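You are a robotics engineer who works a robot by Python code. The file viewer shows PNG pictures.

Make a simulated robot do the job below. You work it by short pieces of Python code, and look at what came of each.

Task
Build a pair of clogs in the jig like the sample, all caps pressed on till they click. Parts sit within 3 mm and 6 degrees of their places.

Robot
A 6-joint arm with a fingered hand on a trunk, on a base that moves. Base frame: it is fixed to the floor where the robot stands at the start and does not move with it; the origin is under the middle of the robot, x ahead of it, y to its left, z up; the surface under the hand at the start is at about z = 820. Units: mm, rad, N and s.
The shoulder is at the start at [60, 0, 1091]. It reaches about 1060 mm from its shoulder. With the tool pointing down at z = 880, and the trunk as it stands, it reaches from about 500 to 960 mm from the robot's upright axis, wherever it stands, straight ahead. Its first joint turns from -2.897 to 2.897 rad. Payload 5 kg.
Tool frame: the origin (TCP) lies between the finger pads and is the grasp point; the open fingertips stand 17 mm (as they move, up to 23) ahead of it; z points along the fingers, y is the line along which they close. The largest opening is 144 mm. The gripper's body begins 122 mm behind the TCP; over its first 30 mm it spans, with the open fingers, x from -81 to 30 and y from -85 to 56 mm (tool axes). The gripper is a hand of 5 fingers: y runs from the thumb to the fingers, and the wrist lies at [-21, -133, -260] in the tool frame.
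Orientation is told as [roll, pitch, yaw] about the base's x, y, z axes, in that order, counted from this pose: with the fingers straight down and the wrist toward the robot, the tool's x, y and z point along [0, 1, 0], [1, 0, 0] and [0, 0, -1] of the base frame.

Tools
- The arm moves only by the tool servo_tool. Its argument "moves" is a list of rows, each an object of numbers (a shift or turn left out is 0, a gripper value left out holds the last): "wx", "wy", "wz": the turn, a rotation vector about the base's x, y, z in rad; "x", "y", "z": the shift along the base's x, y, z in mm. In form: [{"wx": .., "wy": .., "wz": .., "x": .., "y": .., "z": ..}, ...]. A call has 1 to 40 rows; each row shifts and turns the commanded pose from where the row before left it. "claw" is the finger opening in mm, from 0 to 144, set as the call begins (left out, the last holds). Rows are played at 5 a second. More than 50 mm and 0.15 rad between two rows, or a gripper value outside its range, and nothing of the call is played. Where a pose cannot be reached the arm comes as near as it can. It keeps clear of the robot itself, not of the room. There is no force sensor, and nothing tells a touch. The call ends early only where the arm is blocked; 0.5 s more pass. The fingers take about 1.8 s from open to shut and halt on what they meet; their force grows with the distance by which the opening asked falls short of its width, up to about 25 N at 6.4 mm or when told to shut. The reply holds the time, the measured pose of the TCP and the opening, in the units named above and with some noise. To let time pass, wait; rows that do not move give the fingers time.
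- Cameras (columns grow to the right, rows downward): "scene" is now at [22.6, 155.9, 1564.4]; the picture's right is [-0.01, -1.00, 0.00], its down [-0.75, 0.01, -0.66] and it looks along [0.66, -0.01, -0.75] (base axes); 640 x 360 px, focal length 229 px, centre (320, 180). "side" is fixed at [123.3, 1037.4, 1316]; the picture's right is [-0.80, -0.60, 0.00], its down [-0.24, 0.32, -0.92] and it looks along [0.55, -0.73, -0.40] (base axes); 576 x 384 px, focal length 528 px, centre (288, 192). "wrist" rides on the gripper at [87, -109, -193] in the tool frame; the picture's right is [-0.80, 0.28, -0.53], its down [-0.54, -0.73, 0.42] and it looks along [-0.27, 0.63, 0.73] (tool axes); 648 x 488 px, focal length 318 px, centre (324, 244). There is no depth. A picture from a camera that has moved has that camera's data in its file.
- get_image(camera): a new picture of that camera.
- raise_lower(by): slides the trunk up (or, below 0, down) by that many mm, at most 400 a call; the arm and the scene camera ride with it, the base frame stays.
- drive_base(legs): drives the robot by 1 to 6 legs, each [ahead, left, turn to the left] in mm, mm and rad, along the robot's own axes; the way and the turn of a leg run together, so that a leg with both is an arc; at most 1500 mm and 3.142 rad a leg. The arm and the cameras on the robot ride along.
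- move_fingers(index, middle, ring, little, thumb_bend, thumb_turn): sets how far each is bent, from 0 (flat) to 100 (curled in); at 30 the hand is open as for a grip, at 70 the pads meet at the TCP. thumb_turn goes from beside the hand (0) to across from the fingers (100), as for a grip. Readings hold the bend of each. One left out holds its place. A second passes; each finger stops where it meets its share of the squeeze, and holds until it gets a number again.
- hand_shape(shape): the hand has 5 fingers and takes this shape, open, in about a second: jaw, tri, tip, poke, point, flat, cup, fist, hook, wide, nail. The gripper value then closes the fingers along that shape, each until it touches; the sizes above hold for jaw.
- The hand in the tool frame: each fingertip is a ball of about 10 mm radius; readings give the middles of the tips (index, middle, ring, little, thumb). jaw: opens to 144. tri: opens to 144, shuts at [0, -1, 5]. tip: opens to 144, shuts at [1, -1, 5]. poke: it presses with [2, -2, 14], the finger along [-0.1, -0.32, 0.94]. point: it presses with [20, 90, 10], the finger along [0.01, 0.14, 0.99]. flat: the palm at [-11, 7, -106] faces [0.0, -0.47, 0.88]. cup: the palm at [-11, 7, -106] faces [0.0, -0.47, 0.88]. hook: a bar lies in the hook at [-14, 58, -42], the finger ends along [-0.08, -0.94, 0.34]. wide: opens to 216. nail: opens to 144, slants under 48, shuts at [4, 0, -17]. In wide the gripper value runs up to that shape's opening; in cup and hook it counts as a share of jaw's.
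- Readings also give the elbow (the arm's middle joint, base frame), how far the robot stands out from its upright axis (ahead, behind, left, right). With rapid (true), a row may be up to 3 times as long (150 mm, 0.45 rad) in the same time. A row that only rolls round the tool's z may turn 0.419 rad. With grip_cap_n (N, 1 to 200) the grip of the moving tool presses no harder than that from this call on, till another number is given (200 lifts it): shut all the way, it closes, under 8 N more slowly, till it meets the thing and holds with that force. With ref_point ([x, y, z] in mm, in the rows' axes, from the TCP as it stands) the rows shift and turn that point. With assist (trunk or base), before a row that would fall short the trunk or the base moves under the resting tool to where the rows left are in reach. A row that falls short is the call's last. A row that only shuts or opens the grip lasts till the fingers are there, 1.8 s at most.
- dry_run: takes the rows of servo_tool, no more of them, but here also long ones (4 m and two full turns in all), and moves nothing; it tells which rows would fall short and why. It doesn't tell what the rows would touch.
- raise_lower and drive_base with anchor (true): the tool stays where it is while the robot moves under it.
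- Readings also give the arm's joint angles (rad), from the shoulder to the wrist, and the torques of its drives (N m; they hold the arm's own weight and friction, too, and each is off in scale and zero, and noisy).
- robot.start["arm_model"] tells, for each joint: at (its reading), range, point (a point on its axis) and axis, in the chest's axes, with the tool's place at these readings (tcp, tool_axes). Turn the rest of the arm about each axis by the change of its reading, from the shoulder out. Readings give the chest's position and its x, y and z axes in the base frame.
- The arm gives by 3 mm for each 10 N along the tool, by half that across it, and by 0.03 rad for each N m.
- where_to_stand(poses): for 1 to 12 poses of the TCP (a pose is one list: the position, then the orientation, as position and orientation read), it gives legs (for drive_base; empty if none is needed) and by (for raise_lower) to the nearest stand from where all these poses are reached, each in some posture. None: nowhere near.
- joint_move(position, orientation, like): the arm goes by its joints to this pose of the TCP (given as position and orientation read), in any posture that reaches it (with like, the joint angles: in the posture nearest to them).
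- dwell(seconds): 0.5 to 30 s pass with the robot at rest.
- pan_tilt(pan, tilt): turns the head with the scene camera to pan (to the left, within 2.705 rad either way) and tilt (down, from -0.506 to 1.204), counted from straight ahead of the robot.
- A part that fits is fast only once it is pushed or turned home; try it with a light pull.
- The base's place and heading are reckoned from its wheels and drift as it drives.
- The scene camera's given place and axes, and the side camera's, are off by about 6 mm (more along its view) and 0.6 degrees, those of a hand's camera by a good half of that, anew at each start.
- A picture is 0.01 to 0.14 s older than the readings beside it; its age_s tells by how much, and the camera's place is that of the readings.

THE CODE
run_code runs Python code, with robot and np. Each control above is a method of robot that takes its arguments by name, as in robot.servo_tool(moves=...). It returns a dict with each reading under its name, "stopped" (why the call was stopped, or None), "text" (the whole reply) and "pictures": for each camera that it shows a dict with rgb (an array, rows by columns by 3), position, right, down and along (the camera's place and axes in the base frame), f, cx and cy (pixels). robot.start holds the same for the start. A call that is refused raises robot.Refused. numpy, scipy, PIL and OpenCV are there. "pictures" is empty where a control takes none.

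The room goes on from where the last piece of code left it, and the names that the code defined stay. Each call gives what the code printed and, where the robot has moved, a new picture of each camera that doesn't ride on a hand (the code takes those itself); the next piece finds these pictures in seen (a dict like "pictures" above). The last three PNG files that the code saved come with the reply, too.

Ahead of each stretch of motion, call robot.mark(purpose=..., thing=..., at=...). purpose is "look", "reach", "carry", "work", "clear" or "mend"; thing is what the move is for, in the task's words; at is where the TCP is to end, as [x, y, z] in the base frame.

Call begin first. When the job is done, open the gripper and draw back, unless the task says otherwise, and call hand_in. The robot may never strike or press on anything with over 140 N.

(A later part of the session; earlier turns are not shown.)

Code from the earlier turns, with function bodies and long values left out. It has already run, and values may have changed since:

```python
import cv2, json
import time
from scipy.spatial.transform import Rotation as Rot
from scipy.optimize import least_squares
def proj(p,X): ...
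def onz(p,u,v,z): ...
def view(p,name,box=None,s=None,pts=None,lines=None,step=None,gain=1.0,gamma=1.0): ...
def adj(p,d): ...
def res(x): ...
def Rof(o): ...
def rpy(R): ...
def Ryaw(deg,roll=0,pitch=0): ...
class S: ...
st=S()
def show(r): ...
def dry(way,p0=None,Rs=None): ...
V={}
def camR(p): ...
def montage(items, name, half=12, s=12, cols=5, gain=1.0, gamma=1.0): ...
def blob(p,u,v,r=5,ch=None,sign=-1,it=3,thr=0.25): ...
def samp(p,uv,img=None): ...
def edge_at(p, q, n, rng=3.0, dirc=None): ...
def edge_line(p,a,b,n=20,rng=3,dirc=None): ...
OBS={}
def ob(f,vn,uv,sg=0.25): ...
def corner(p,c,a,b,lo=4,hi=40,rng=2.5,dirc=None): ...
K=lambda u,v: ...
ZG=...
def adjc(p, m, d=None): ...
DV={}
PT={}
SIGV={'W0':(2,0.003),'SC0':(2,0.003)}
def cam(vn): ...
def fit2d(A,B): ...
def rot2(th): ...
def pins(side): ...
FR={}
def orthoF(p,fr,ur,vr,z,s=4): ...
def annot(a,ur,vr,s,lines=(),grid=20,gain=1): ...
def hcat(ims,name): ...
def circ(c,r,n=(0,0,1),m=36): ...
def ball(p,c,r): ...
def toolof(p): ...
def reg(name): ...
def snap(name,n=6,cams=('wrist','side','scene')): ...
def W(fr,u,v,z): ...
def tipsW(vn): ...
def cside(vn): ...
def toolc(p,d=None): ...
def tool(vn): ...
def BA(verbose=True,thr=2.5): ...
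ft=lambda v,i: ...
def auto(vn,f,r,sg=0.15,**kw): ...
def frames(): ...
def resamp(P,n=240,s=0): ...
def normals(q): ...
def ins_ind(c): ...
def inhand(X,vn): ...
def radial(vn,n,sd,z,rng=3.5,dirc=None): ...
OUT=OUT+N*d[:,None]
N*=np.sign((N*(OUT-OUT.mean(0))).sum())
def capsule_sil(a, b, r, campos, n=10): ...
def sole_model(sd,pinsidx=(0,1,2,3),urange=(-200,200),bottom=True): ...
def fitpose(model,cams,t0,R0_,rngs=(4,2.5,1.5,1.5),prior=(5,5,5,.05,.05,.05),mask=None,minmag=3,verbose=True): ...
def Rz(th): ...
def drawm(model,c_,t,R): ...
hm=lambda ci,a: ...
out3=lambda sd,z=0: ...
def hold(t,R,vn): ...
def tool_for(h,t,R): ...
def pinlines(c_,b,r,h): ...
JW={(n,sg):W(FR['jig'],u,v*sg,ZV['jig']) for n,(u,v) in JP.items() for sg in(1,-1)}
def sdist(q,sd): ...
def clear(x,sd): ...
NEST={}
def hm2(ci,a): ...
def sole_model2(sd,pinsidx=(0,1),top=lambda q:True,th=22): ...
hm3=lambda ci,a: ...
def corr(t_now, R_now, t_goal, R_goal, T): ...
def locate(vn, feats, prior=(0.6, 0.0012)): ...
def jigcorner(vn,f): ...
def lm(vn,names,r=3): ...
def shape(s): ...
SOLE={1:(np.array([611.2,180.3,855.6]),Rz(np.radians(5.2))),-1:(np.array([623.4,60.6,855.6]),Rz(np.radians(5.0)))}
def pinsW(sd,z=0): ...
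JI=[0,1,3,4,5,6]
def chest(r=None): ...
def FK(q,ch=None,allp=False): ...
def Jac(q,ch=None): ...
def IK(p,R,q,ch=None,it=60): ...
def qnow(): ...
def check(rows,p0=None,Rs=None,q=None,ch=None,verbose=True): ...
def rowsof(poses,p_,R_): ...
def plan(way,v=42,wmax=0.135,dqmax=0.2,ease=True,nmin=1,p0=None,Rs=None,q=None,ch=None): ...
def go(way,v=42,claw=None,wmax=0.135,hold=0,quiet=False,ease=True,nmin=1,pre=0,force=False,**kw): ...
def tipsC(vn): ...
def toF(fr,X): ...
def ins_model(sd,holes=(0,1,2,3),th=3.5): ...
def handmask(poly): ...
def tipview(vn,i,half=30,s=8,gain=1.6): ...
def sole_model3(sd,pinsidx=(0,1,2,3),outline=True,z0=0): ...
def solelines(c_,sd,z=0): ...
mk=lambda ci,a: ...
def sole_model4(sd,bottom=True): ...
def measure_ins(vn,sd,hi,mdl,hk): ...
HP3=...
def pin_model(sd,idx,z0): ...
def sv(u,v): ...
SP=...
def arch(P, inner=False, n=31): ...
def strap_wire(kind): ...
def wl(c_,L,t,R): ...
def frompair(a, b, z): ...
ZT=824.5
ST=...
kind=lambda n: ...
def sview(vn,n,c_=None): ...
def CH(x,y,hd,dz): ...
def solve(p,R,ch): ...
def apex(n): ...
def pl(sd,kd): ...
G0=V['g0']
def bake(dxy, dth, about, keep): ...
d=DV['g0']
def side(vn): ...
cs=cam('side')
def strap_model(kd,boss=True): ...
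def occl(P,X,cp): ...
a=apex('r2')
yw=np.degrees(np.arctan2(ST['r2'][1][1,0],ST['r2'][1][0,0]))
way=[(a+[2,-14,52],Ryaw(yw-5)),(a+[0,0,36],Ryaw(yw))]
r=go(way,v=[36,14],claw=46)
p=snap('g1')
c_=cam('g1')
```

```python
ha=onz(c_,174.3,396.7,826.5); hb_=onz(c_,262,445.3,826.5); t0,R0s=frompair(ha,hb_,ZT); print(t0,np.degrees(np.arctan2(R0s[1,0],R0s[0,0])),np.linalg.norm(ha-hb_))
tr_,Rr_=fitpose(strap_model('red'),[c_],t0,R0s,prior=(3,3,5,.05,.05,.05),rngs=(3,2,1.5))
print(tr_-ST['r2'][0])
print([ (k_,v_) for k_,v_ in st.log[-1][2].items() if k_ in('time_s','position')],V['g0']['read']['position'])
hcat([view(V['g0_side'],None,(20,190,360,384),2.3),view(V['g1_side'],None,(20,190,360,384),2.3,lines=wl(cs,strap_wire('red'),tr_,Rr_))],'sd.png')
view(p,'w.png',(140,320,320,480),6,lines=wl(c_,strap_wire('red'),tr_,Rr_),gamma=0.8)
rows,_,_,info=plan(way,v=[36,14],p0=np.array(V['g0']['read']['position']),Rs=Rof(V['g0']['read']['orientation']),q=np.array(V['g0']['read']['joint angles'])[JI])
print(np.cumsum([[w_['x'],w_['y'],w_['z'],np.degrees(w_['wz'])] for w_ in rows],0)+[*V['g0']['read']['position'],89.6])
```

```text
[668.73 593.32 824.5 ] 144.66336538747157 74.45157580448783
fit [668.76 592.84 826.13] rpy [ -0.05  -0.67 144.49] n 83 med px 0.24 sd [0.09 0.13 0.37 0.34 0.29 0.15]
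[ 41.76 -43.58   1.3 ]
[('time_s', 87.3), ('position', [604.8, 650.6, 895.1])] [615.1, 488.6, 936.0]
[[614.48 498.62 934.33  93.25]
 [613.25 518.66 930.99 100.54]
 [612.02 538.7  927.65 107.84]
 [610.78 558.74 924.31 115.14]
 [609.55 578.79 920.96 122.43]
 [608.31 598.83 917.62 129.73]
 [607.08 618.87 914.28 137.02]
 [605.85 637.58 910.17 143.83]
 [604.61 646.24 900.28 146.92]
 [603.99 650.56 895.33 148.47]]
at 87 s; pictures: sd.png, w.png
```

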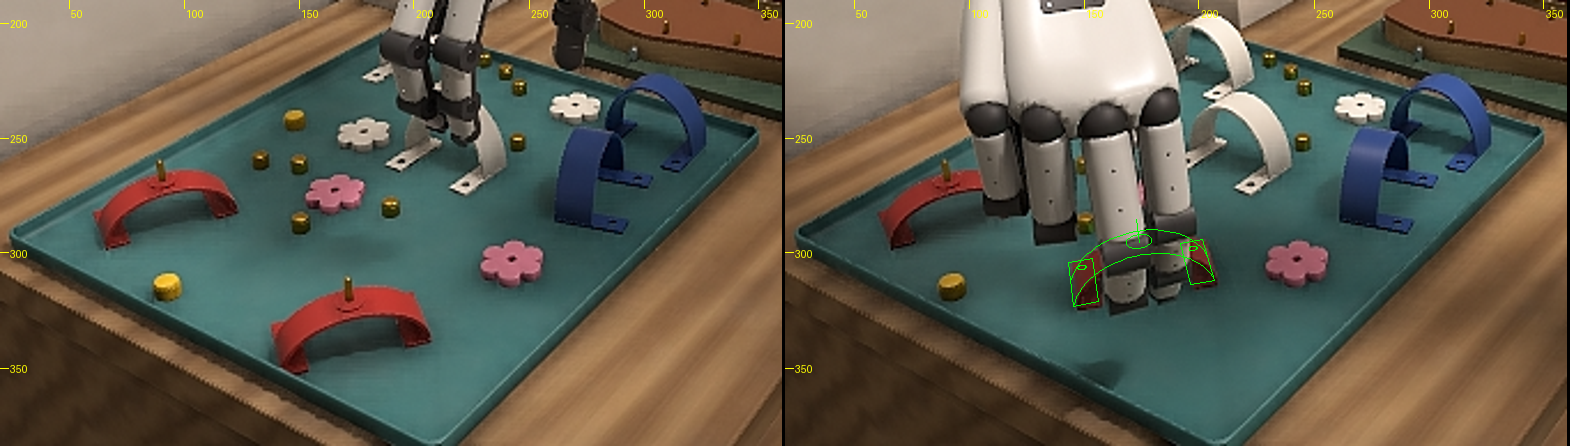

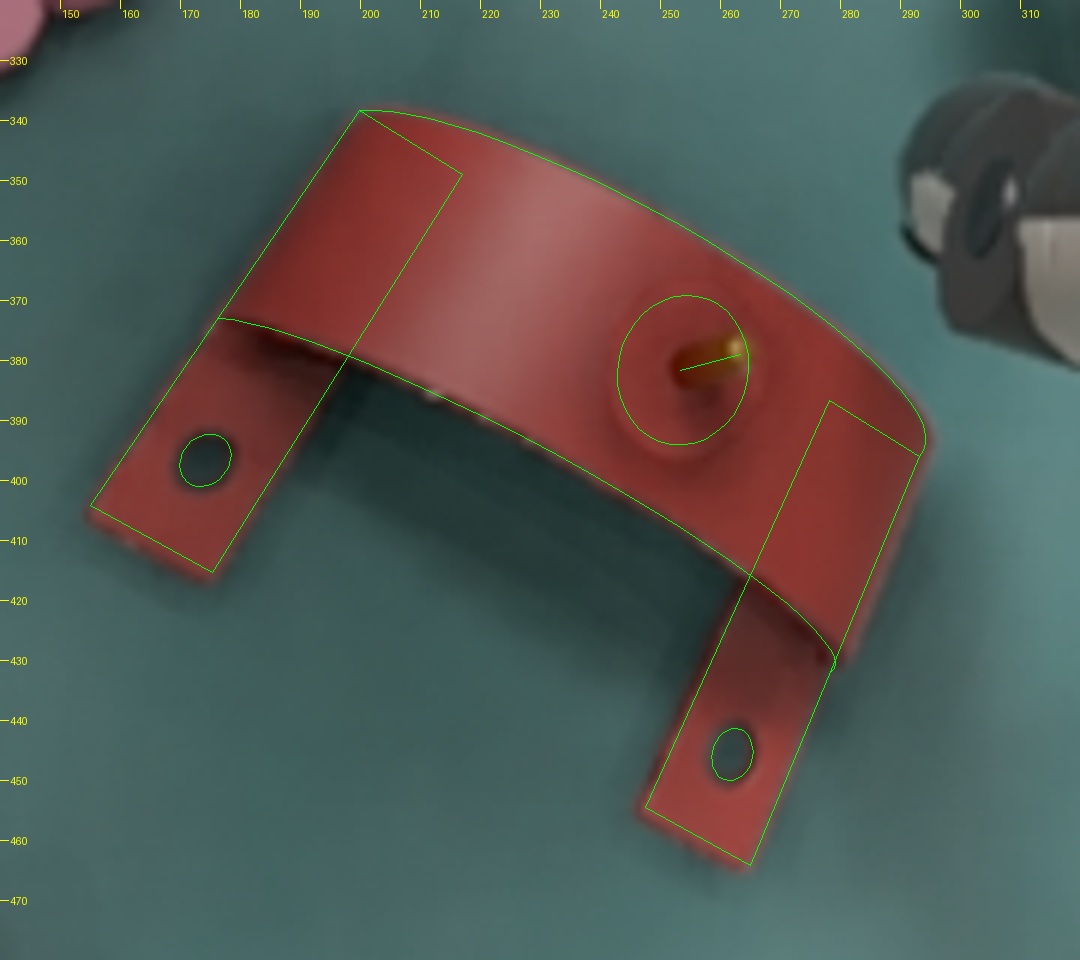

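```python
for kd in SP: SP[kd].update(hr=3.0)
SP['red'].update(br=9.0,bh=1.2,ph=47.5)
def strap_pts(P,cp,kd):
    out=[]; v,z,nv=arch(P,n=25); vi,zi,_=arch(P,True,25); col=(-1,0.8,0.8) if kd=='red' else (0.5,0.7,-1)
    for u,sg in((P['u0'],-1),(P['u1'],1)):
        facing=sg*(cp[0]-u)>0
        for j in range(1,24):
            n3=np.array([0,*nv[j]]); X=np.array([u,v[j],z[j]]); t3=np.array([0,nv[j,1],-nv[j,0]]); top=n3@(cp-X)/np.linalg.norm(cp-X)
            if facing: X=np.array([u,vi[j],zi[j]])
            out.append((X,np.array([sg,0,0.]),t3,col,1.0 if top>0.2 else 0))
    for s_ in(1,-1):
        for an in np.radians(np.arange(0,360,24)):
            d=np.array([np.cos(an),np.sin(an),0]); X=np.array([0,s_*P['hv'],P['t']])+P['hr']*d
            if d@(cp-[0,s_*P['hv'],0])<0: X=X-[0,0,P['t']]
            out.append((X,-d,np.array([-d[1],d[0],0]),col,1.0))
        E=[(np.array([-P['ut'],s_*vv,0]),np.array([-1.,0,0]),1) for vv in np.linspace(P['vi']+2,P['a']-2,4)]
        E+=[(np.array([uu,s_*P['a'],0]),np.array([0,s_*1.,0]),1) for uu in np.linspace(-P['ut']+2,P['u0']-3,4)]
        E+=[(np.array([uu,s_*P['vi'],0]),np.array([0,-s_*1.,0]),1) for uu in np.linspace(-P['ut']+2,P['u0']-3,4)]
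        E+=[(np.array([uu,s_*P['a'],0]),np.array([0,s_*1.,0]),s_*cp[1]>P['a']+10) for uu in np.linspace(P['u0'],P['u1']-2,5)]
        for X,n3,w_ in E:
            if n3@(cp-X)<0: X=X+[0,0,P['t']]
            out.append((X,n3,np.array([-n3[1],n3[0],0]),col,float(w_)))
    # the band's own silhouette lines
    f=nv[:,0]*(cp[1]-v)+nv[:,1]*(cp[2]-z); cr=[j for j in range(24) if f[j]*f[j+1]<0]
    for s_ in(1,-1):
        jj=[j for j in cr if (v[j]+v[j+1])*s_>0]; j=jj[0] if jj else 0; a_=f[j]/(f[j]-f[j+1]) if jj else 0
        for uu in np.linspace(P['u0']+3,P['u1']-3,5):
            out.append((np.array([uu,v[j]+a_*(v[j+1]-v[j]),z[j]+a_*(z[j+1]-z[j])]),np.array([0,*nv[j]]),np.array([1.,0,0]),col,2.0 if jj else 0))
    if kd=='red':
        um=(P['u0']+P['u1'])/2
        out+=[(X,n3,t3,(0.6,-1,0.4),0.7) for X,n3,t3 in capsule_sil([um,0,P['h']+P['bh']],[um,0,P['ph']],2.0,cp)]
    return out
def strap_model(kd):
    def f(cp):
        P=SP[kd]; return [(X,n3,t3,c,min(w_,1)) for X,n3,t3,c,w_ in strap_pts(P,cp,kd) if w_>0 and (w_==2 or not occl(P,X,cp))]
    return f
def fitparams(kd,obs,names,iters=3):
    # obs: list of (cams,t,R,mask), all standing flat
    P=SP[kd]; poses=[np.r_[t,np.arctan2(R[1,0],R[0,0])] for _,t,R,_ in obs]
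    for it in range(iters):
        D=[]
        for oi,(cams,_,_,mask) in enumerate(obs):
            t=poses[oi][:3];R=Rz(poses[oi][3])
            for ci,c_ in enumerate(cams):
                cp=R.T@(c_['position']-t); I=[];Es=[];Ns=[]
                for i,(X,n3,t3,dirc,w_) in enumerate(strap_pts(P,cp,kd)):
                    if w_==0 or (w_!=2 and occl(P,X,cp)): continue
                    a,b,d=proj(c_,np.array([X,X+n3*.5,X+t3*.5])@R.T+t); hh,ww=c_['rgb'].shape[:2]
                    if a.min()<5 or a[0]>ww-5 or a[1]>hh-5 or (mask and mask(ci,a)): continue
                    tg=(d-a)/np.linalg.norm(d-a); nn=np.array([-tg[1],tg[0]]); nn*=np.sign(nn@(b-a)); e,mg=edge_at(c_,a,nn,2.2,dirc)
                    if e is None or mg<4: continue
                    I.append(i);Es.append(e);Ns.append(nn)
                D.append((oi,c_,cp,I,np.array(Es),np.array(Ns)))
        p0=np.array([P[n] for n in names])
        def res(x):
            Pp=dict(P); Pp.update(zip(names,x[:len(names)])); r=[]
            for oi,c_,cp,I,Es,Ns in D:
                ps=x[len(names)+4*oi:len(names)+4*oi+4]; L=strap_pts(Pp,cp,kd); X=np.array([L[i][0] for i in I])
                r.append(((proj(c_,X@Rz(ps[3]).T+ps[:3])-Es)*Ns).sum(1)/0.3)
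            r.append((x[:len(names)]-p0)/np.array([0.05 if n=='e' else 1.5 for n in names]))
            return np.concatenate(r)
        s=least_squares(res,np.r_[p0,np.concatenate(poses)],loss='cauchy',max_nfev=12,x_scale='jac'); P.update(zip(names,map(float,s.x[:len(names)]))); P['e']=min(P['e'],1.0); poses=list(s.x[len(names):].reshape(-1,4))
    print({k_:round(v_,2) for k_,v_ in P.items()},'med',round(np.median(np.abs(s.fun))*.3,2)); print(np.array(poses)*[1,1,1,57.3]); return poses
t_=time.time()
fitparams('red',[([c_],tr_,Rr_,None),([cam('g0'),side('g0')],*ST['r2'],handmask(HP3)),([cam('W0'),side('g0'),cam('a0')],*ST['r1'],None)],['a','h','u0','u1','ut','vi','e','hr','ph','t'])
fitparams('blue',[([cam('g0'),side('g1'),cam('W0')],*ST['b2'],handmask(HP3)),([cam('a0'),side('g1'),cam('W0')],*ST['b1'],None)],['a','h','u0','u1','ut','vi','e','hr','t']); print(time.time()-t_)
```

```text
{'hv': 37.1, 'a': 45.03, 'h': 32.41, 'u0': 12.93, 'u1': 40.71, 'ut': 9.97, 'vi': 29.1, 't': 2.01, 'e': 0.99, 'hr': 3.14, 'br': 9.0, 'bh': 1.2, 'ph': 47.75} med 0.16
[[668.86 592.98 825.25 144.54]
 [626.78 636.84 824.09 148.75]
 [834.55 629.01 824.05 157.79]]
{'hv': 31.3, 'a': 39.46, 'h': 51.45, 'u0': 13.08, 'u1': 41.34, 'ut': 10.12, 'vi': 23.33, 't': 1.57, 'e': 0.95, 'hr': 2.94} med 0.15
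[[566.3  421.86 824.91  19.34]
 [598.35 360.07 824.85 -81.9 ]]
24.286541223526
at 87 s; pictures: none, as the robot has not moved
```

```python
SP['red'].update(a=45.05,h=32.2,u0=13,u1=40.8,ut=10,vi=29.1,t=2,e=0.99,hr=3.1,ph=47.7); SP['blue'].update(a=39.4,h=51.8,u0=13,u1=41.1,ut=10,vi=23.3,t=1.9,e=0.96,hr=3.0)
ST['r2']=(np.array([668.8,592.9,825.0]),Rz(np.radians(144.5))); ST['r1']=(np.array([834.55,629.0,824.5]),Rz(np.radians(157.5)))
ST['b2']=(np.array([566.3,421.86,824.8]),Rz(np.radians(19.3))); ST['b1']=(np.array([598.35,360.07,824.8]),Rz(np.radians(-81.9)))
def yawof(R): return np.degrees(np.arctan2(R[1,0],R[0,0]))
a=ST['r2'][0]+ST['r2'][1]@[27.5,0,0]
robot.mark(purpose="mend",thing="red toe strap",at=[float(a[0]),float(a[1]),858])
r=go([((st.p+np.r_[a[:2],0]*1)/1*0+np.r_[(st.p[:2]+a[:2])/2,901],Ryaw(146)),(np.r_[a[:2],897],Ryaw(144.5)),(np.r_[a[:2],880],None)],v=[20,20,12])
def strap_meas(vn,kd,t,R,flat=True,mask=None,useside=True,rngs=(5,3,2,1.5),sidemask=None):
    c_=cam(vn); m=mask or handmask(handpoly(vn))
    t,R=fitpose(strap_model(kd),[c_],t,R,mask=m,prior=(4,4,4,1e-4,1e-4,.08) if flat else (4,4,4,.1,.1,.1),rngs=rngs,minmag=4)
    return t,R
def handpoly(vn):
    # outline of the hand in the wrist picture, from the tips' readings
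    c_=cam(vn); f=tipsC(vn); ix,md,th=proj(c_,f[[0,1,4]]); low=V[vn]['read']['fingertips'][1][2]>-25
    P=[(648,140),(400,140),(345,180),ix+[-10,-16],ix+[-15,0],ix+[-9,12],ix+[3,14]]
    if low: P+=[md+[-13,5],md+[-4,14],md+[8,13]]
    else: P+=[ix+[14,7],ix+[30,-5]]
    P+=[(350,295),(341,332),th+[8,-22],th+[-8,-21],th+[-20,-6],th+[-19,14],th+[-6,28],th+[35,40],(372,412),(400,405),(497,330),(648,488)]
    return np.array([np.array(q,float) for q in P])
p=snap('g2'); c_=cam('g2'); ts,Rs_=strap_meas('g2','red',*ST['r2'])
print(((tipsC('g2')[[0,1,4]]-ts)@Rs_).round(1).tolist())
hp=handpoly('g2')
view(p,'w.png',(190,210,420,430),4.5,lines=wl(c_,strap_wire('red'),ts,Rs_)+[ball(c_,f,9) for f in tipsC('g2')[[0,1,4]]]+[hp],gamma=0.8)
```

```text
t 88.9 pos [647.0, 609.5, 880.4] rpy [ -0.06   0.   144.61] err [0.6 0.6 0.4] open 46.6 stopped None
fit [668.84 594.2  823.79] rpy [  0.     0.   144.68] n 72 med px 0.13 sd [0.1  0.17 0.35 0.   0.   0.11]
[[61.0, 9.3, 49.0], [60.4, -14.0, 48.8], [-6.9, -2.1, 50.0]]
at 89 s; pictures: scene, side, w.png
```

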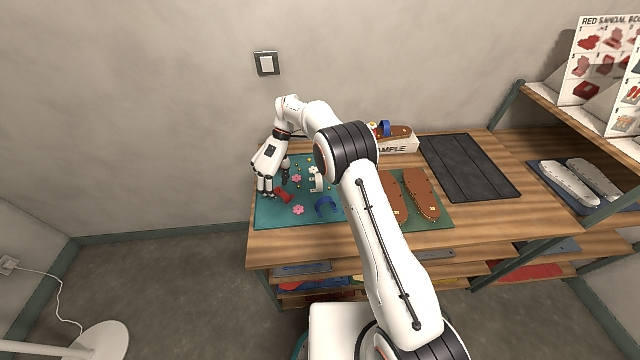

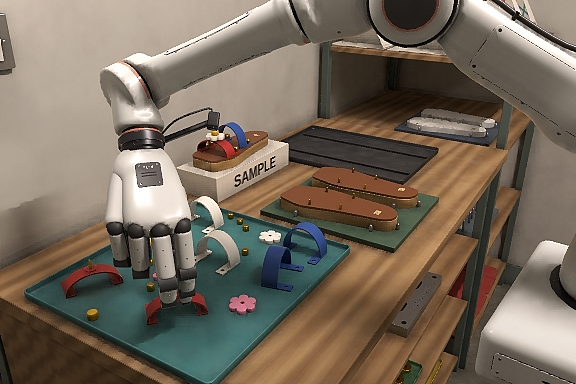

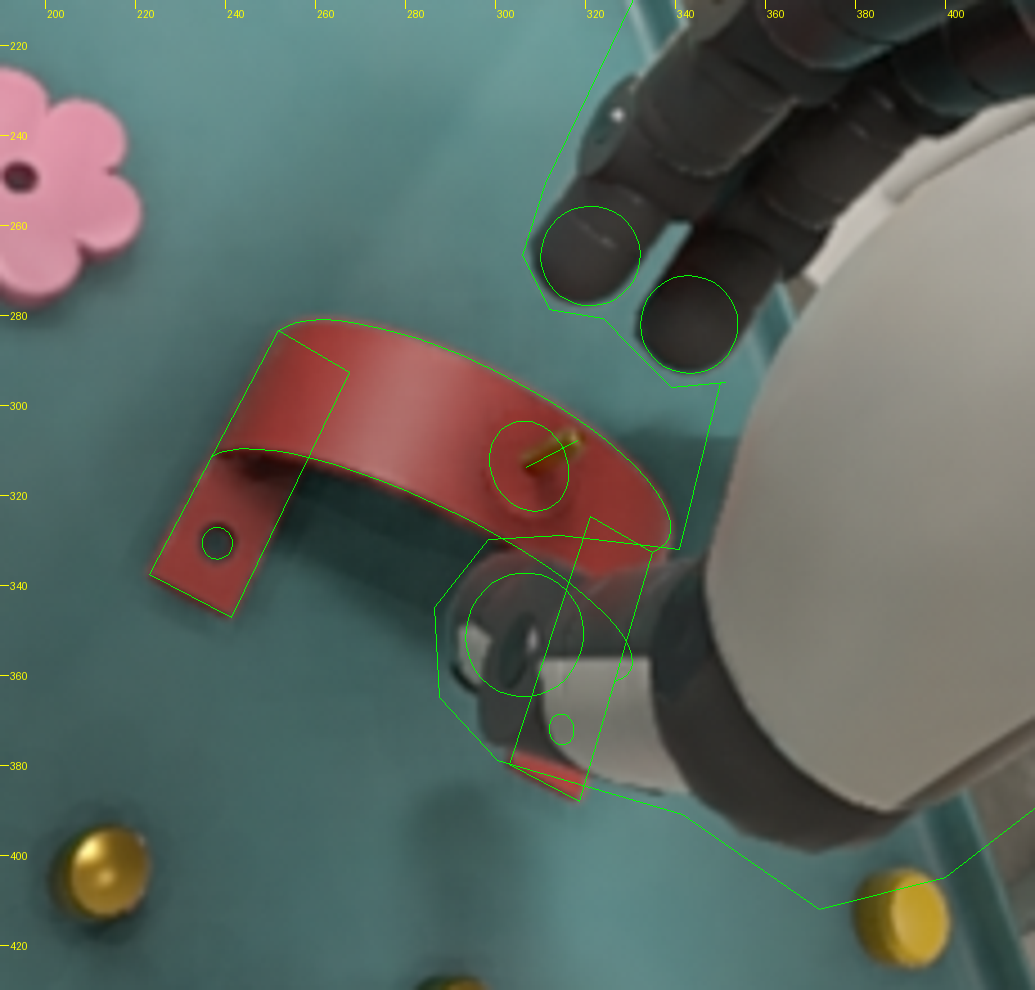

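```python
robot.mark(purpose="reach",thing="red toe strap",at=[float(a[0]),float(a[1]),860])
r=go([(st.p+Rs_@[0.2,2.2,0]+[0,0,-20.6],None)],v=8)
r=go([(st.p,None)],claw=8,hold=4,grip_cap_n=9); print(r['fingertips'])
p=snap('g3')
robot.mark(purpose="carry",thing="red toe strap",at=[712,60,896])
r=go([(st.p+[0,0,8],None),(st.p+[0,-3,30],None)],v=[6,14]); print(r['fingertips'])
p=snap('g4')
t3,R3=strap_meas('g3','red',ts,Rs_,False); print(((tipsC('g3')[[0,1,4]]-t3)@R3).round(1).tolist())
hs=hold(t3,R3,'g3'); T,Qq=tool('g4'); ts,Rs_=strap_meas('g4','red',T+Qq@hs[0],Qq@hs[1],False); print(((tipsC('g4')[[0,1,4]]-ts)@Rs_).round(1).tolist())
hcat([view(V['g4'],None,(210,220,400,420),4.2,lines=wl(cam('g4'),strap_wire('red'),ts,Rs_),gamma=0.8),view(V['g4_side'],None,(130,250,225,330),8,lines=wl(cs,strap_wire('red'),ts,Rs_),gamma=0.8)],'w.png')
```

```text
t 90.0 pos [645.4, 607.9, 859.4] rpy [ -0.06   0.   144.61] err [ 0.4  0.7 -0. ] open 46.6 stopped None
t 92.0 pos [645.5, 607.9, 859.5] rpy [ -0.06   0.   144.61] err [0.5 0.7 0.1] open 21.5 stopped None
[[11.8, 20.9, 5.4], [-12.0, 20.3, 6.5], [-34.9, -7.8, -92.2], [-52.3, -7.7, -99.2], [0.3, -23.4, 4.7]]
t 93.2 pos [646.1, 604.7, 889.5] rpy [ -0.11   0.   144.61] err [1.1 0.5 0.1] open 21.5 stopped None
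[[11.8, 20.9, 5.4], [-12.0, 20.3, 6.5], [-34.9, -6.6, -93.0], [-51.6, -9.1, -100.2], [0.3, -23.4, 4.7]]
fit [669.77 592.11 824.56] rpy [  0.09   1.13 143.64] n 67 med px 0.14 sd [0.1  0.2  0.39 0.66 0.69 0.15]
[[49.4, 12.4, 28.6], [49.2, -11.4, 27.6], [5.3, 0.3, 28.5]]
fit [670.13 588.61 855.46] rpy [ -0.85   1.47 143.44] n 66 med px 0.14 sd [0.11 0.2  0.37 0.7  0.63 0.15]
[[49.1, 12.5, 29.4], [49.0, -11.3, 28.1], [5.0, 0.1, 28.9]]
at 93 s; pictures: scene, side, w.png
```

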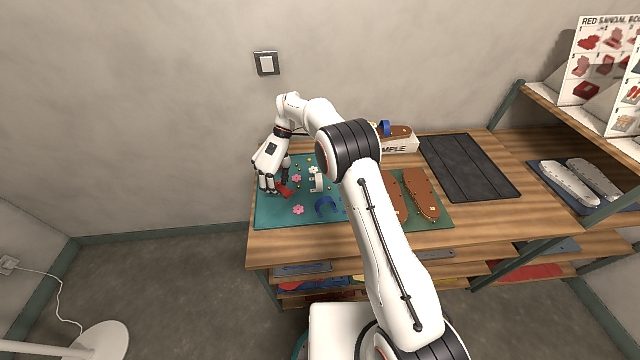

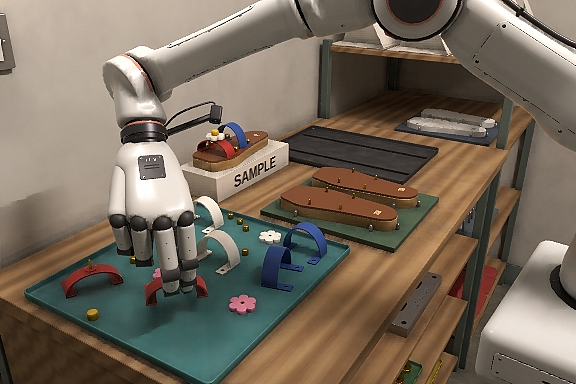

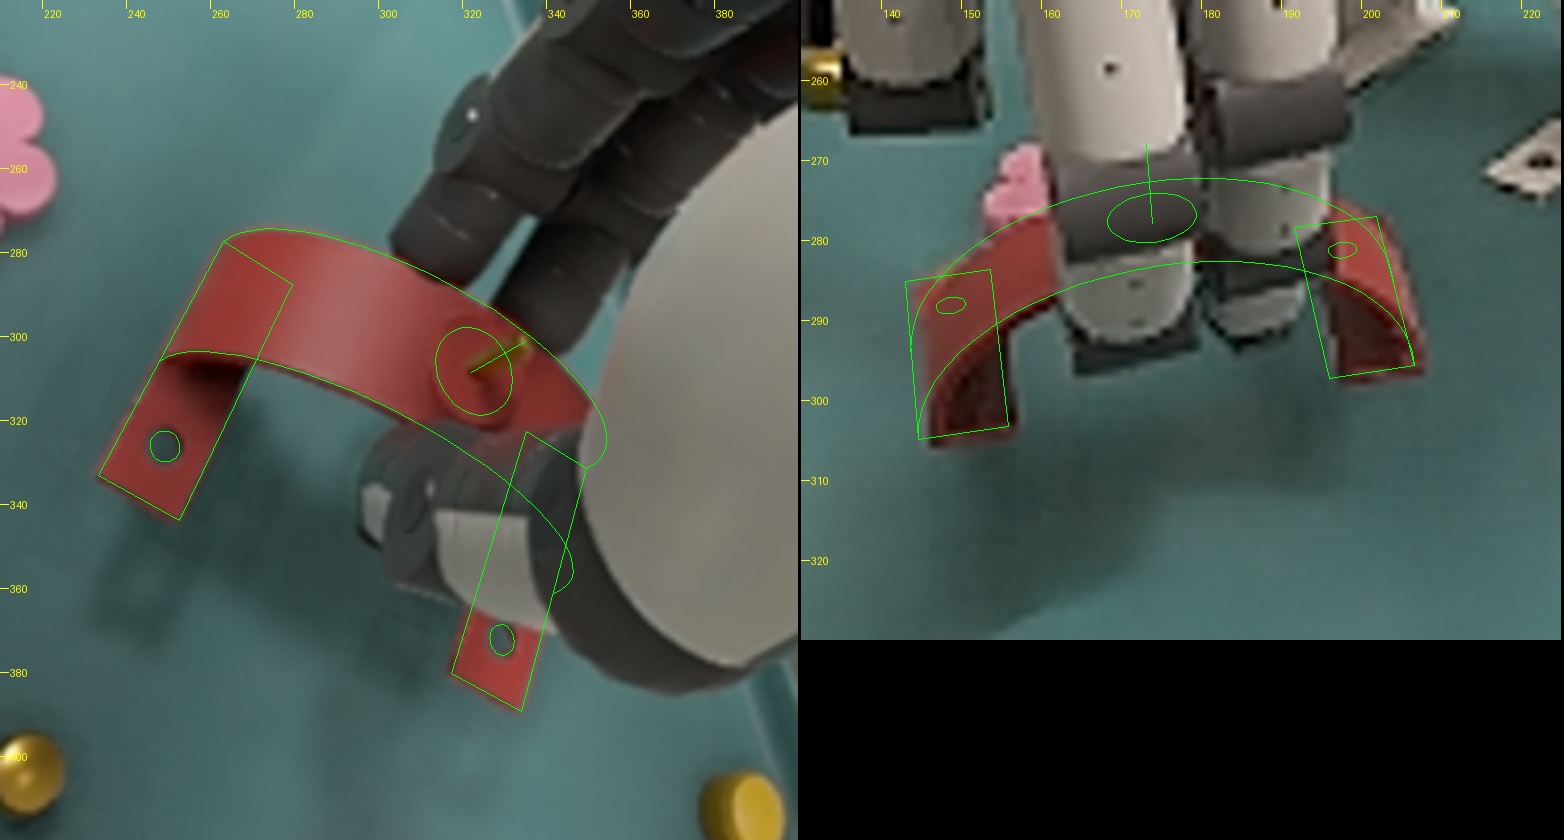

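```python
def handpoly(vn):
    c_=cam(vn); f=tipsC(vn); ix,md,th=proj(c_,f[[0,1,4]]); low=V[vn]['read']['fingertips'][1][2]>-25
    P=[(648,140),(400,140),(345,180),ix+[-10,-16],ix+[-14,0],ix+[-8,10],ix+[3,12]]
    if low: P+=[md+[-12,5],md+[-4,12],md+[8,12]]
    else: P+=[ix+[14,7],ix+[30,-5]]
    P+=[(350,295),(344,320),th+[8,-20],th+[-8,-19],th+[-19,-6],th+[-18,13],th+[-8,24],th+[30,34],th+[55,45],(400,402),(497,330),(648,488)]
    return np.array([np.array(q,float) for q in P])
ts,Rs_=strap_meas('g4','red',ts,Rs_,False,rngs=(2,1.5)); hs=hold(ts,Rs_,'g4')
def seat(sd,kd,dz=0): t,R=SOLE[sd]; return t+R@[63*(kd=='red'),7.5*sd*(kd=='red'),4+dz],R
tp,Q=tool_for(hs,*seat(-1,'red',20)); print(tp,np.degrees(rpy(Q)))
way=[(st.p+[0,-35,45],Ryaw(134)),((700,130,938),Ryaw(22)),(tp+[0,8,10],Ryaw(8)),(tp,Q)]
print(plan(way,v=[24,42,30,10])[3])
r=go(way,v=[24,42,30,10]); print(r['fingertips'])
p=snap('g5'); c_=cam('g5'); T,Qq=tool('g5')
ts,Rs_=strap_meas('g5','red',T+Qq@hs[0],Qq@hs[1],False)
def shoelines(c_,sd): t,R=SOLE[sd]; return [proj(c_,out3(sd,4)@R.T+t)]+sum([pinlines(c_,b,2,13) for b in pinsW(sd,4)],[])
view(p,'w.png',(60,180,460,488),lines=wl(c_,strap_wire('red'),ts,Rs_)+shoelines(c_,1)+shoelines(c_,-1),gamma=0.8)
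```

```text
fit [670.18 588.55 855.55] rpy [ -0.85   1.92 143.37] n 74 med px 0.16 sd [0.11 0.2  0.37 0.57 0.47 0.15]
[711.85  57.39 913.71] [ 0.52 -1.9   6.36]
{'n': 22, 'err': np.float64(0.0), 'q6': np.float64(0.61), 'marg': np.float64(0.12), 'q': array([ 0.55,  0.45,  1.79,  0.76,  0.61, -1.54])}
t 98.2 pos [711.9, 57.7, 913.2] rpy [ 0.34 -1.6   6.25] err [ 0.1  0.3 -0.5] open 21.5 stopped None
[[11.8, 20.9, 5.4], [-12.0, 20.3, 6.5], [-34.9, -6.6, -93.0], [-51.6, -9.1, -100.2], [0.3, -23.4, 4.7]]
fit [683.36  54.08 877.89] rpy [0.94 0.82 5.  ] n 59 med px 0.23 sd [0.27 0.12 0.52 0.45 0.76 0.24]
at 98 s; pictures: scene, side, w.png
```

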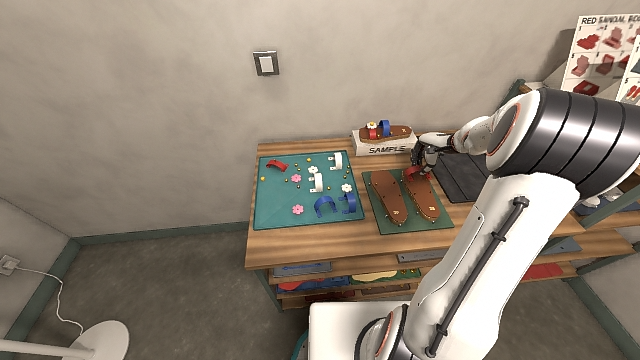

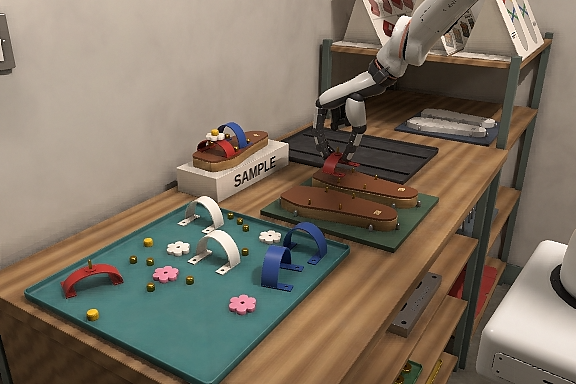

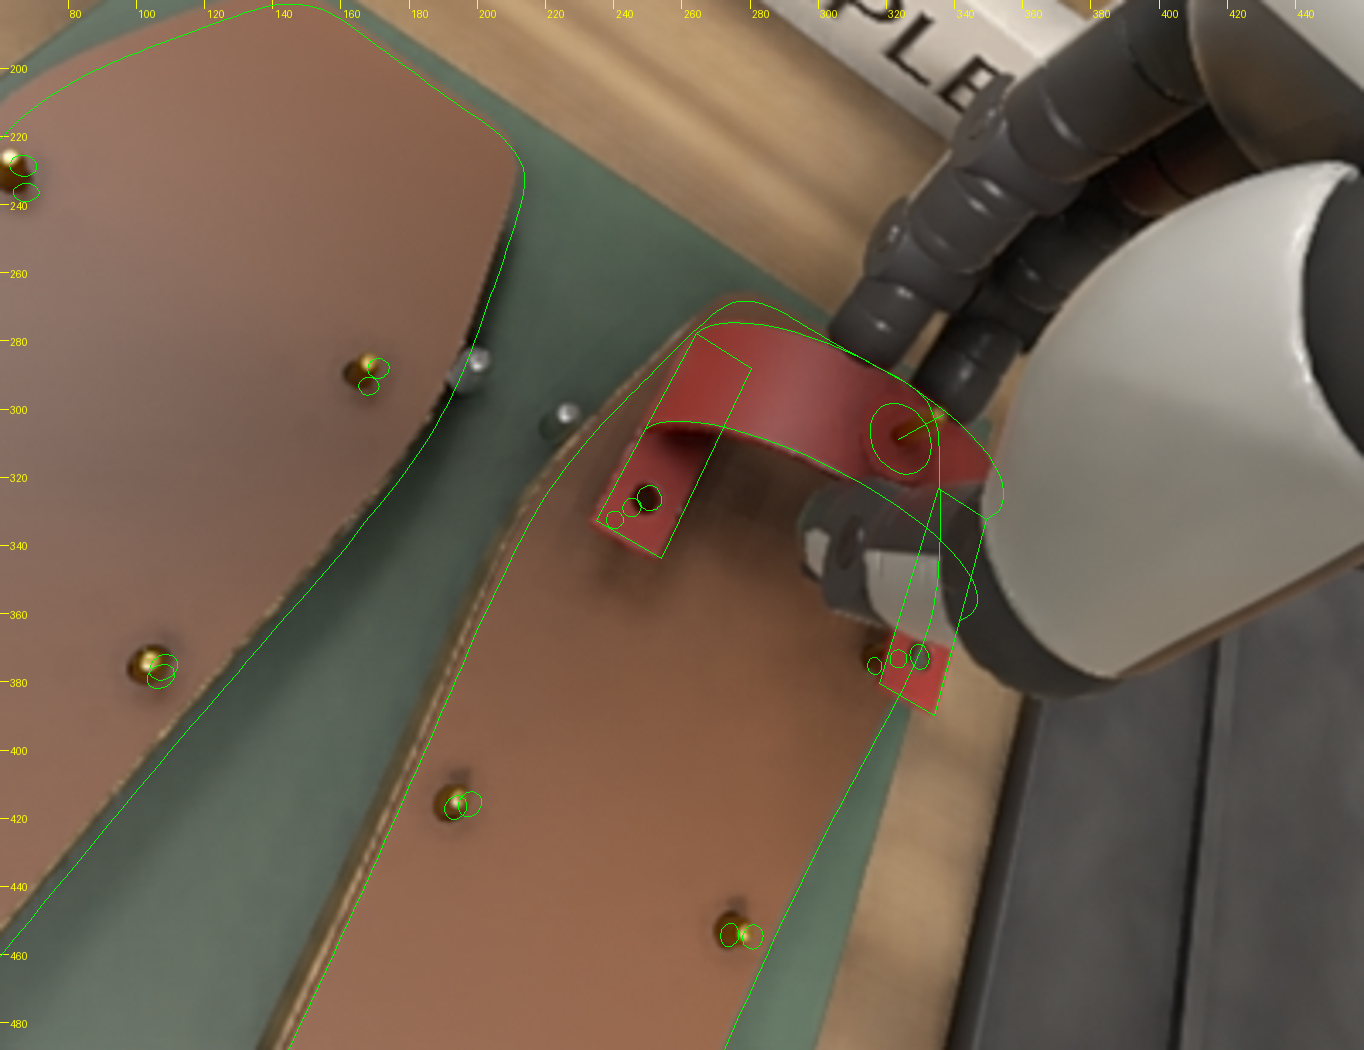

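```python
def shoe_model(sd,pinsidx=(0,1,2,3),outline=True):
    def f(cp):
        out=[]
        if outline:
            for q,nn in zip(OUT[::2],N[::2]):
                X=np.array([q[0],q[1]*sd,4.0]);n3=np.array([nn[0],nn[1]*sd,0]);t3=np.array([-n3[1],n3[0],0])
                if n3@(cp-X)/np.linalg.norm(cp-X)<0.0: out.append((X,n3,t3,(-1,0.5,0.5),0.6))
        for i in pinsidx:
            P=pins(sd)[i]; sil=capsule_sil([*P,4],[*P,14.6],2.0,cp)
            for j,(X,n3,t3) in enumerate(sil):
                if j>=8 and j%2==0: out.append((np.r_[P,4]+2.65*n3,n3,t3,(0.3,0.3,1),1.0))
                else: out.append((X,n3,t3,(0,0,1),1.0))
        return out
    return f
def polymask(polys,pad=1.5):
    polys=[np.array(P,np.float32) for P in polys]
    return lambda ci,a: ci==0 and any(cv2.pointPolygonTest(P,(float(a[0]),float(a[1])),True)>-pad for P in polys)
def strap_polys(c_,kd,t,R):
    L=strap_wire(kd); out=[cv2.convexHull(proj(c_,l@R.T+t).astype(np.float32))[:,0] for l in(L[2],L[4])]
    for j in range(0,30,3): out.append(cv2.convexHull(proj(c_,np.array([L[0][j],L[0][j+3],L[1][j+3],L[1][j]])@R.T+t).astype(np.float32))[:,0])
    return out
def shoe_meas(vn,sd,extra=(),idx=(0,1,2,3),outline=True,zp=1.5,rngs=(5,3,2,1.5)):
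    return fitpose(shoe_model(sd,idx,outline),[cam(vn)],*SOLE[sd],mask=polymask([handpoly(vn)]+list(extra)),prior=(4,4,zp,1e-4,1e-4,0.01),rngs=rngs,minmag=2.5)
sp=strap_polys(c_,'red',ts,Rs_)
so={sd:shoe_meas('g5',sd,sp) for sd in(1,-1)}
it=[]
for sd,i in((1,0),(1,1),(1,3),(-1,2),(-1,3),(-1,1),(-1,0)):
    b=np.r_[pins(sd)[i],4]@so[sd][1].T+so[sd][0]; it.append((p,proj(c_,b+[0,0,8]),str((sd,i)),None,pinlines(c_,b,2,12.6)+[proj(c_,circ(b,2.65))]))
montage(it,'m.png',13,13,4,gamma=0.75)
```

```text
fit [607.94 177.32 859.48] rpy [0.   0.   5.97] n 93 med px 0.2 sd [0.16 0.14 0.27 0.   0.   0.07]
fit [619.79  58.56 858.6 ] rpy [-0.    0.    5.35] n 59 med px 0.2 sd [0.11 0.14 0.34 0.   0.   0.11]
at 98 s; pictures: m.png
```

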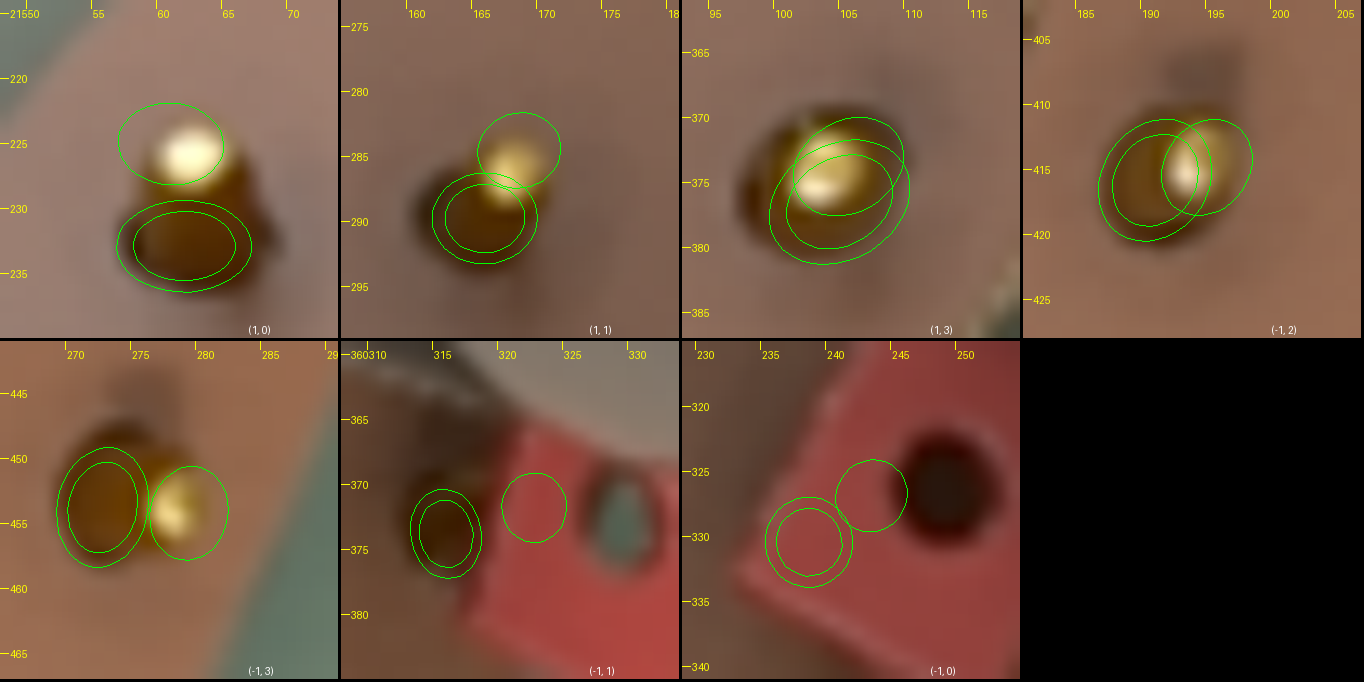

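```python
def hilite(p,uv,r=4.5):
    return blob(p,*uv,r=r,ch=[0.2,1,-0.2],sign=1,thr=0.35)
def hl_model(c_,X):  # X: dome centre -> where the highlight sits
    vv=c_['position']-X; vv/=np.linalg.norm(vv,axis=-1,keepdims=True); h=vv+[0,0,1]; return X+2*h/np.linalg.norm(h,axis=-1,keepdims=True)
# pin height from the bare sole
for vn,fs in(('a2',('s1_tl','s1_tr','s1_hl','s1_hr')),('a3',('s1_tl','s1_tr','s1_hr'))):
    cc=cam(vn); b=np.array([PT[f] for f in fs]); U=np.array([hilite(V[vn],proj(cc,x+[0,0,15]),3) for x in b])
    s_=least_squares(lambda h:(proj(cc,hl_model(cc,b+[0,0,h[0]]))-U).ravel(),[13.]); print(vn,s_.x,s_.fun)
for sd in(1,-1): 
    fitpose(shoe_model(sd,()),[c_],*so[sd],mask=polymask([handpoly('g5')]+sp),prior=(4,4,5,1e-4,1e-4,0.02),rngs=(3,2,1.5),minmag=2.5)
lst=((1,0),(1,1),(1,3),(-1,2),(-1,3)); U=np.array([hilite(p,q) for q in((62.5,226),(167.7,286.5),(103.5,374.5),(194,414.7),(278,454.5))]); print(U)
def topsW(x,sd): return np.c_[pins(sd)@rot2(x[2]).T+x[:2],np.full(4,x[3])]
s_=least_squares(lambda x:np.r_[(proj(c_,hl_model(c_,np.array([topsW(np.r_[x[0:3] if sd==1 else x[3:6],x[6]],sd)[i] for sd,i in lst])))-U).ravel()/0.3,(x[2]-x[5])/0.005],[608,177,.09,620,58,.09,868.6]); print(s_.x*[1,1,57.3,1,1,57.3,1],s_.fun*.3)
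print(SOLE[1][0],SOLE[-1][0],yawof(SOLE[1][1]),yawof(SOLE[-1][1]),tool('g5')[0],r['position'],FK(qnow())[0],st.p)
view(p,'w.png',lines=[proj(c_,np.array([PT[f] for f in('jNL','jFL','jFR','jNR','jNL')]))],pts=proj(c_,[PT[f] for f in('boxN','s38','fw2','b1a','b1b')]))
```

```text
a2 [14.13] [-0.02  0.04 -0.18  0.11  0.11 -0.14 -0.41 -0.85]
a3 [13.16] [-0.19  0.18 -0.01  0.46  0.08 -0.91]
fit [607.27 177.55 860.13] rpy [0.   0.   5.69] n 53 med px 0.06 sd [0.28 0.32 0.37 0.   0.   0.18]
fit [619.34  58.57 859.07] rpy [-0.    0.    5.48] n 25 med px 0.03 sd [0.73 0.52 0.87 0.   0.   0.2 ]
[[ 62.87 226.06]
 [167.91 286.5 ]
 [103.75 374.17]
 [193.86 414.89]
 [278.08 454.13]]
[608.08 178.26   5.03 619.68  58.88   5.24 870.43] [-0.04  0.1   0.07 -0.23 -0.02  0.09  0.12 -0.06 -0.14  0.08 -0.22]
[608.63 175.99 855.4 ] [620.45  56.27 855.4 ] 5.050364203526481 5.26036420352648 [711.18  57.5  912.23] [711.9, 57.7, 913.2] [710.76  56.1  914.33] [711.85  57.39 913.71]
at 98 s; pictures: w.png
```

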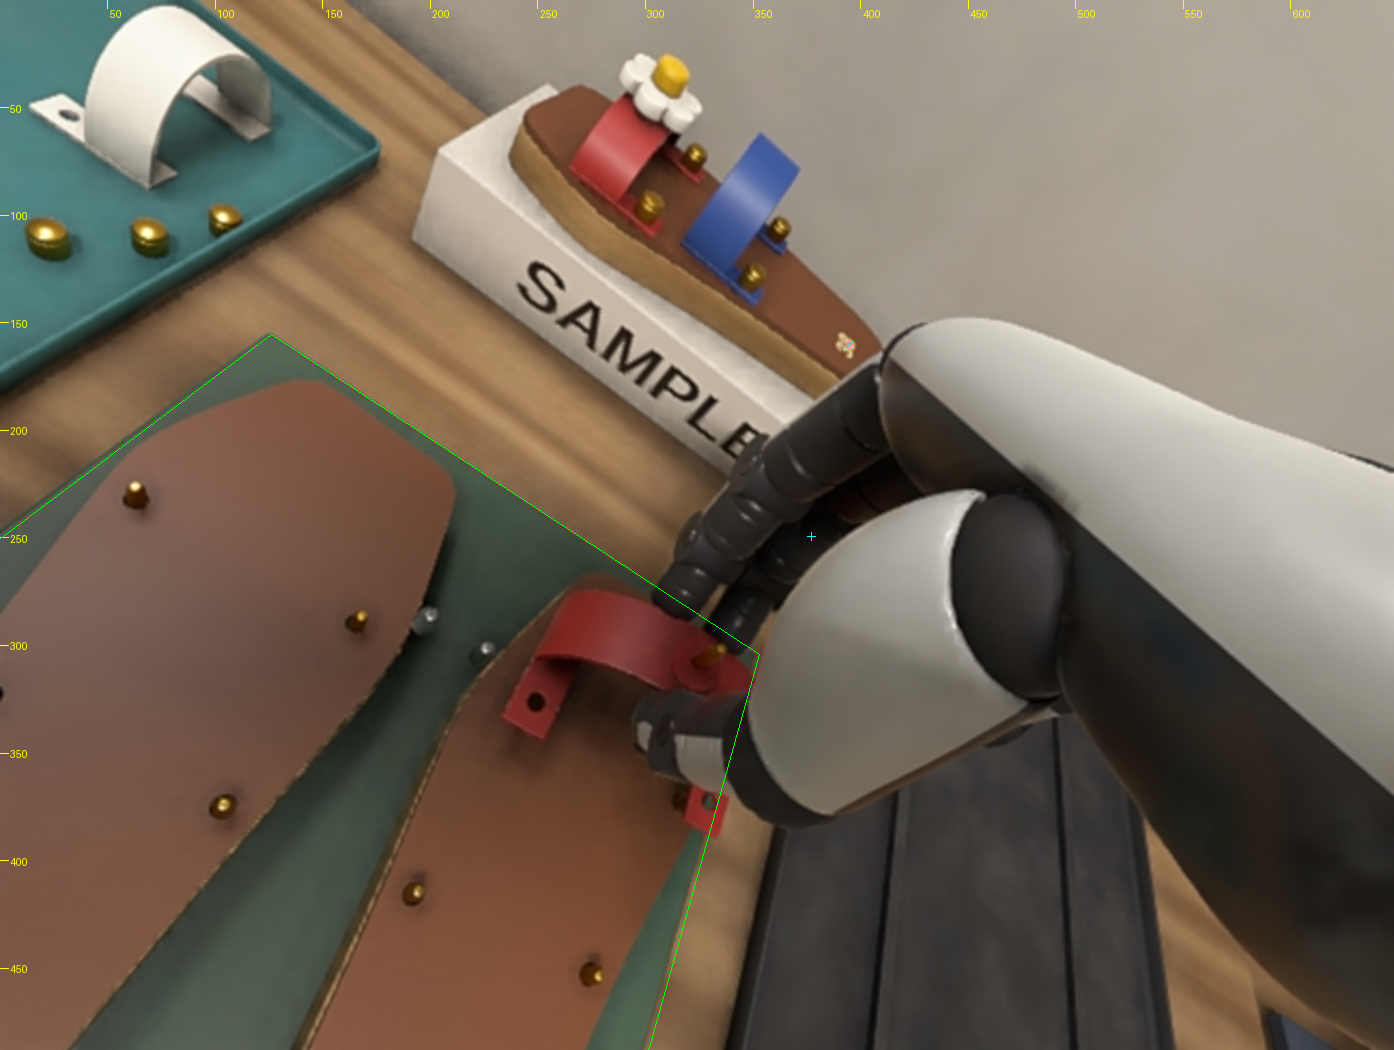

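```python
PH=13.5
def pins_meas(vn,lst,r=4.5,zsig=1.5,first=6,verbose=True,rel=0.6):
    # both shoes' poses in this picture's frame, from the pin-top highlights
    c_=cam(vn);p=V[vn]; x0=np.r_[SOLE[1][0][:2],np.radians(yawof(SOLE[1][1])),SOLE[-1][0][:2],np.radians(yawof(SOLE[-1][1])),SOLE[1][0][2]+PH]
    X=lambda x:hl_model(c_,np.array([topsW(np.r_[x[0:3] if sd==1 else x[3:6],x[6]],sd)[i] for sd,i in lst]))
    U=np.array([hilite(p,hilite(p,q,first),r) for q in proj(c_,X(x0))])
    def res(x):
        d=x-x0; return np.r_[(proj(c_,X(x))-U).ravel()/0.25,d[:2]/3,(d[:2]-d[3:5])/rel,d[2]/0.004,d[5]/0.004,d[6]/zsig]
    s_=least_squares(res,x0,loss='soft_l1'); x=s_.x
    if verbose: print('pins',x*[1,1,57.3,1,1,57.3,1],'res',np.round(s_.fun[:2*len(lst)]*.25,1))
    return {1:(np.r_[x[:2],x[6]-PH],Rz(x[2])),-1:(np.r_[x[3:5],x[6]-PH],Rz(x[5]))}
SOLE[1]=(np.array([608.2,178.0,856.3]),Rz(np.radians(5.05))); SOLE[-1]=(np.array([619.9,58.5,856.3]),Rz(np.radians(5.25)))
so=pins_meas('g5',lst)
def seat2(so,sd,kd,dz=0): t,R=so[sd]; return t+R@[63*(kd=='red'),7.5*sd*(kd=='red'),4+dz],R
t_,R_=T+Qq@hs[0],Qq@hs[1]; print(t_,np.degrees(Rot.from_matrix(R_).as_euler('xyz')),seat2(so,-1,'red')[0])
t_=(2*t_+ts)/3; R_=Rot.from_matrix([R_,R_,Rs_]).mean().as_matrix(); hs=hold(t_,R_,'g5')
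pp,RR=corr(t_,R_,*seat2(so,-1,'red',13.8),T); print(pp-st.p)
r=go([(pp,RR)],v=3)
p=snap('g6'); c_=cam('g6'); T,Qq=tool('g6'); so=pins_meas('g6',lst)
t_,R_=T+Qq@hs[0],Qq@hs[1]; print(t_,np.degrees(Rot.from_matrix(R_).as_euler('xyz')),seat2(so,-1,'red')[0],'offset',t_-seat2(so,-1,'red')[0])
def solines(c_,so,sd): t,R=so[sd]; return sum([pinlines(c_,np.r_[q,4]@R.T+t,2,11.5) for q in pins(sd)],[])
hcat([view(p,None,(215,290,355,400),6,lines=wl(c_,strap_wire('red'),t_,R_)[2:6]+solines(c_,so,-1),gamma=0.7),view(V['g6_side'],None,(318,148,368,190),14,gamma=0.7)],'w.png')
```

```text
pins [608.1  178.29   5.01 619.7   58.86   5.32 870.39] res [ 0.   0.1  0.1 -0.2 -0.1  0.1  0.1  0.  -0.1  0. ]
[682.94  54.72 878.14] [-0.04  0.43  5.1 ] [683.12  57.23 860.89]
[-0.33  2.98 -3.09]
t 99.7 pos [712.0, 61.7, 910.4] rpy [ 0.29 -2.52  6.82] err [ 0.5  1.3 -0.2] open 22.5 stopped None
pins [608.52 177.39   5.12 620.37  57.94   5.45 871.01] res [-0.   0.1  0.4 -0.1 -0.2 -0.   0.2 -0.  -0.2  0. ]
[684.07  57.38 875.16] [ 0.13 -0.44  5.61] [683.8   56.45 861.51] offset [ 0.27  0.92 13.65]
at 100 s; pictures: scene, side, w.png
```

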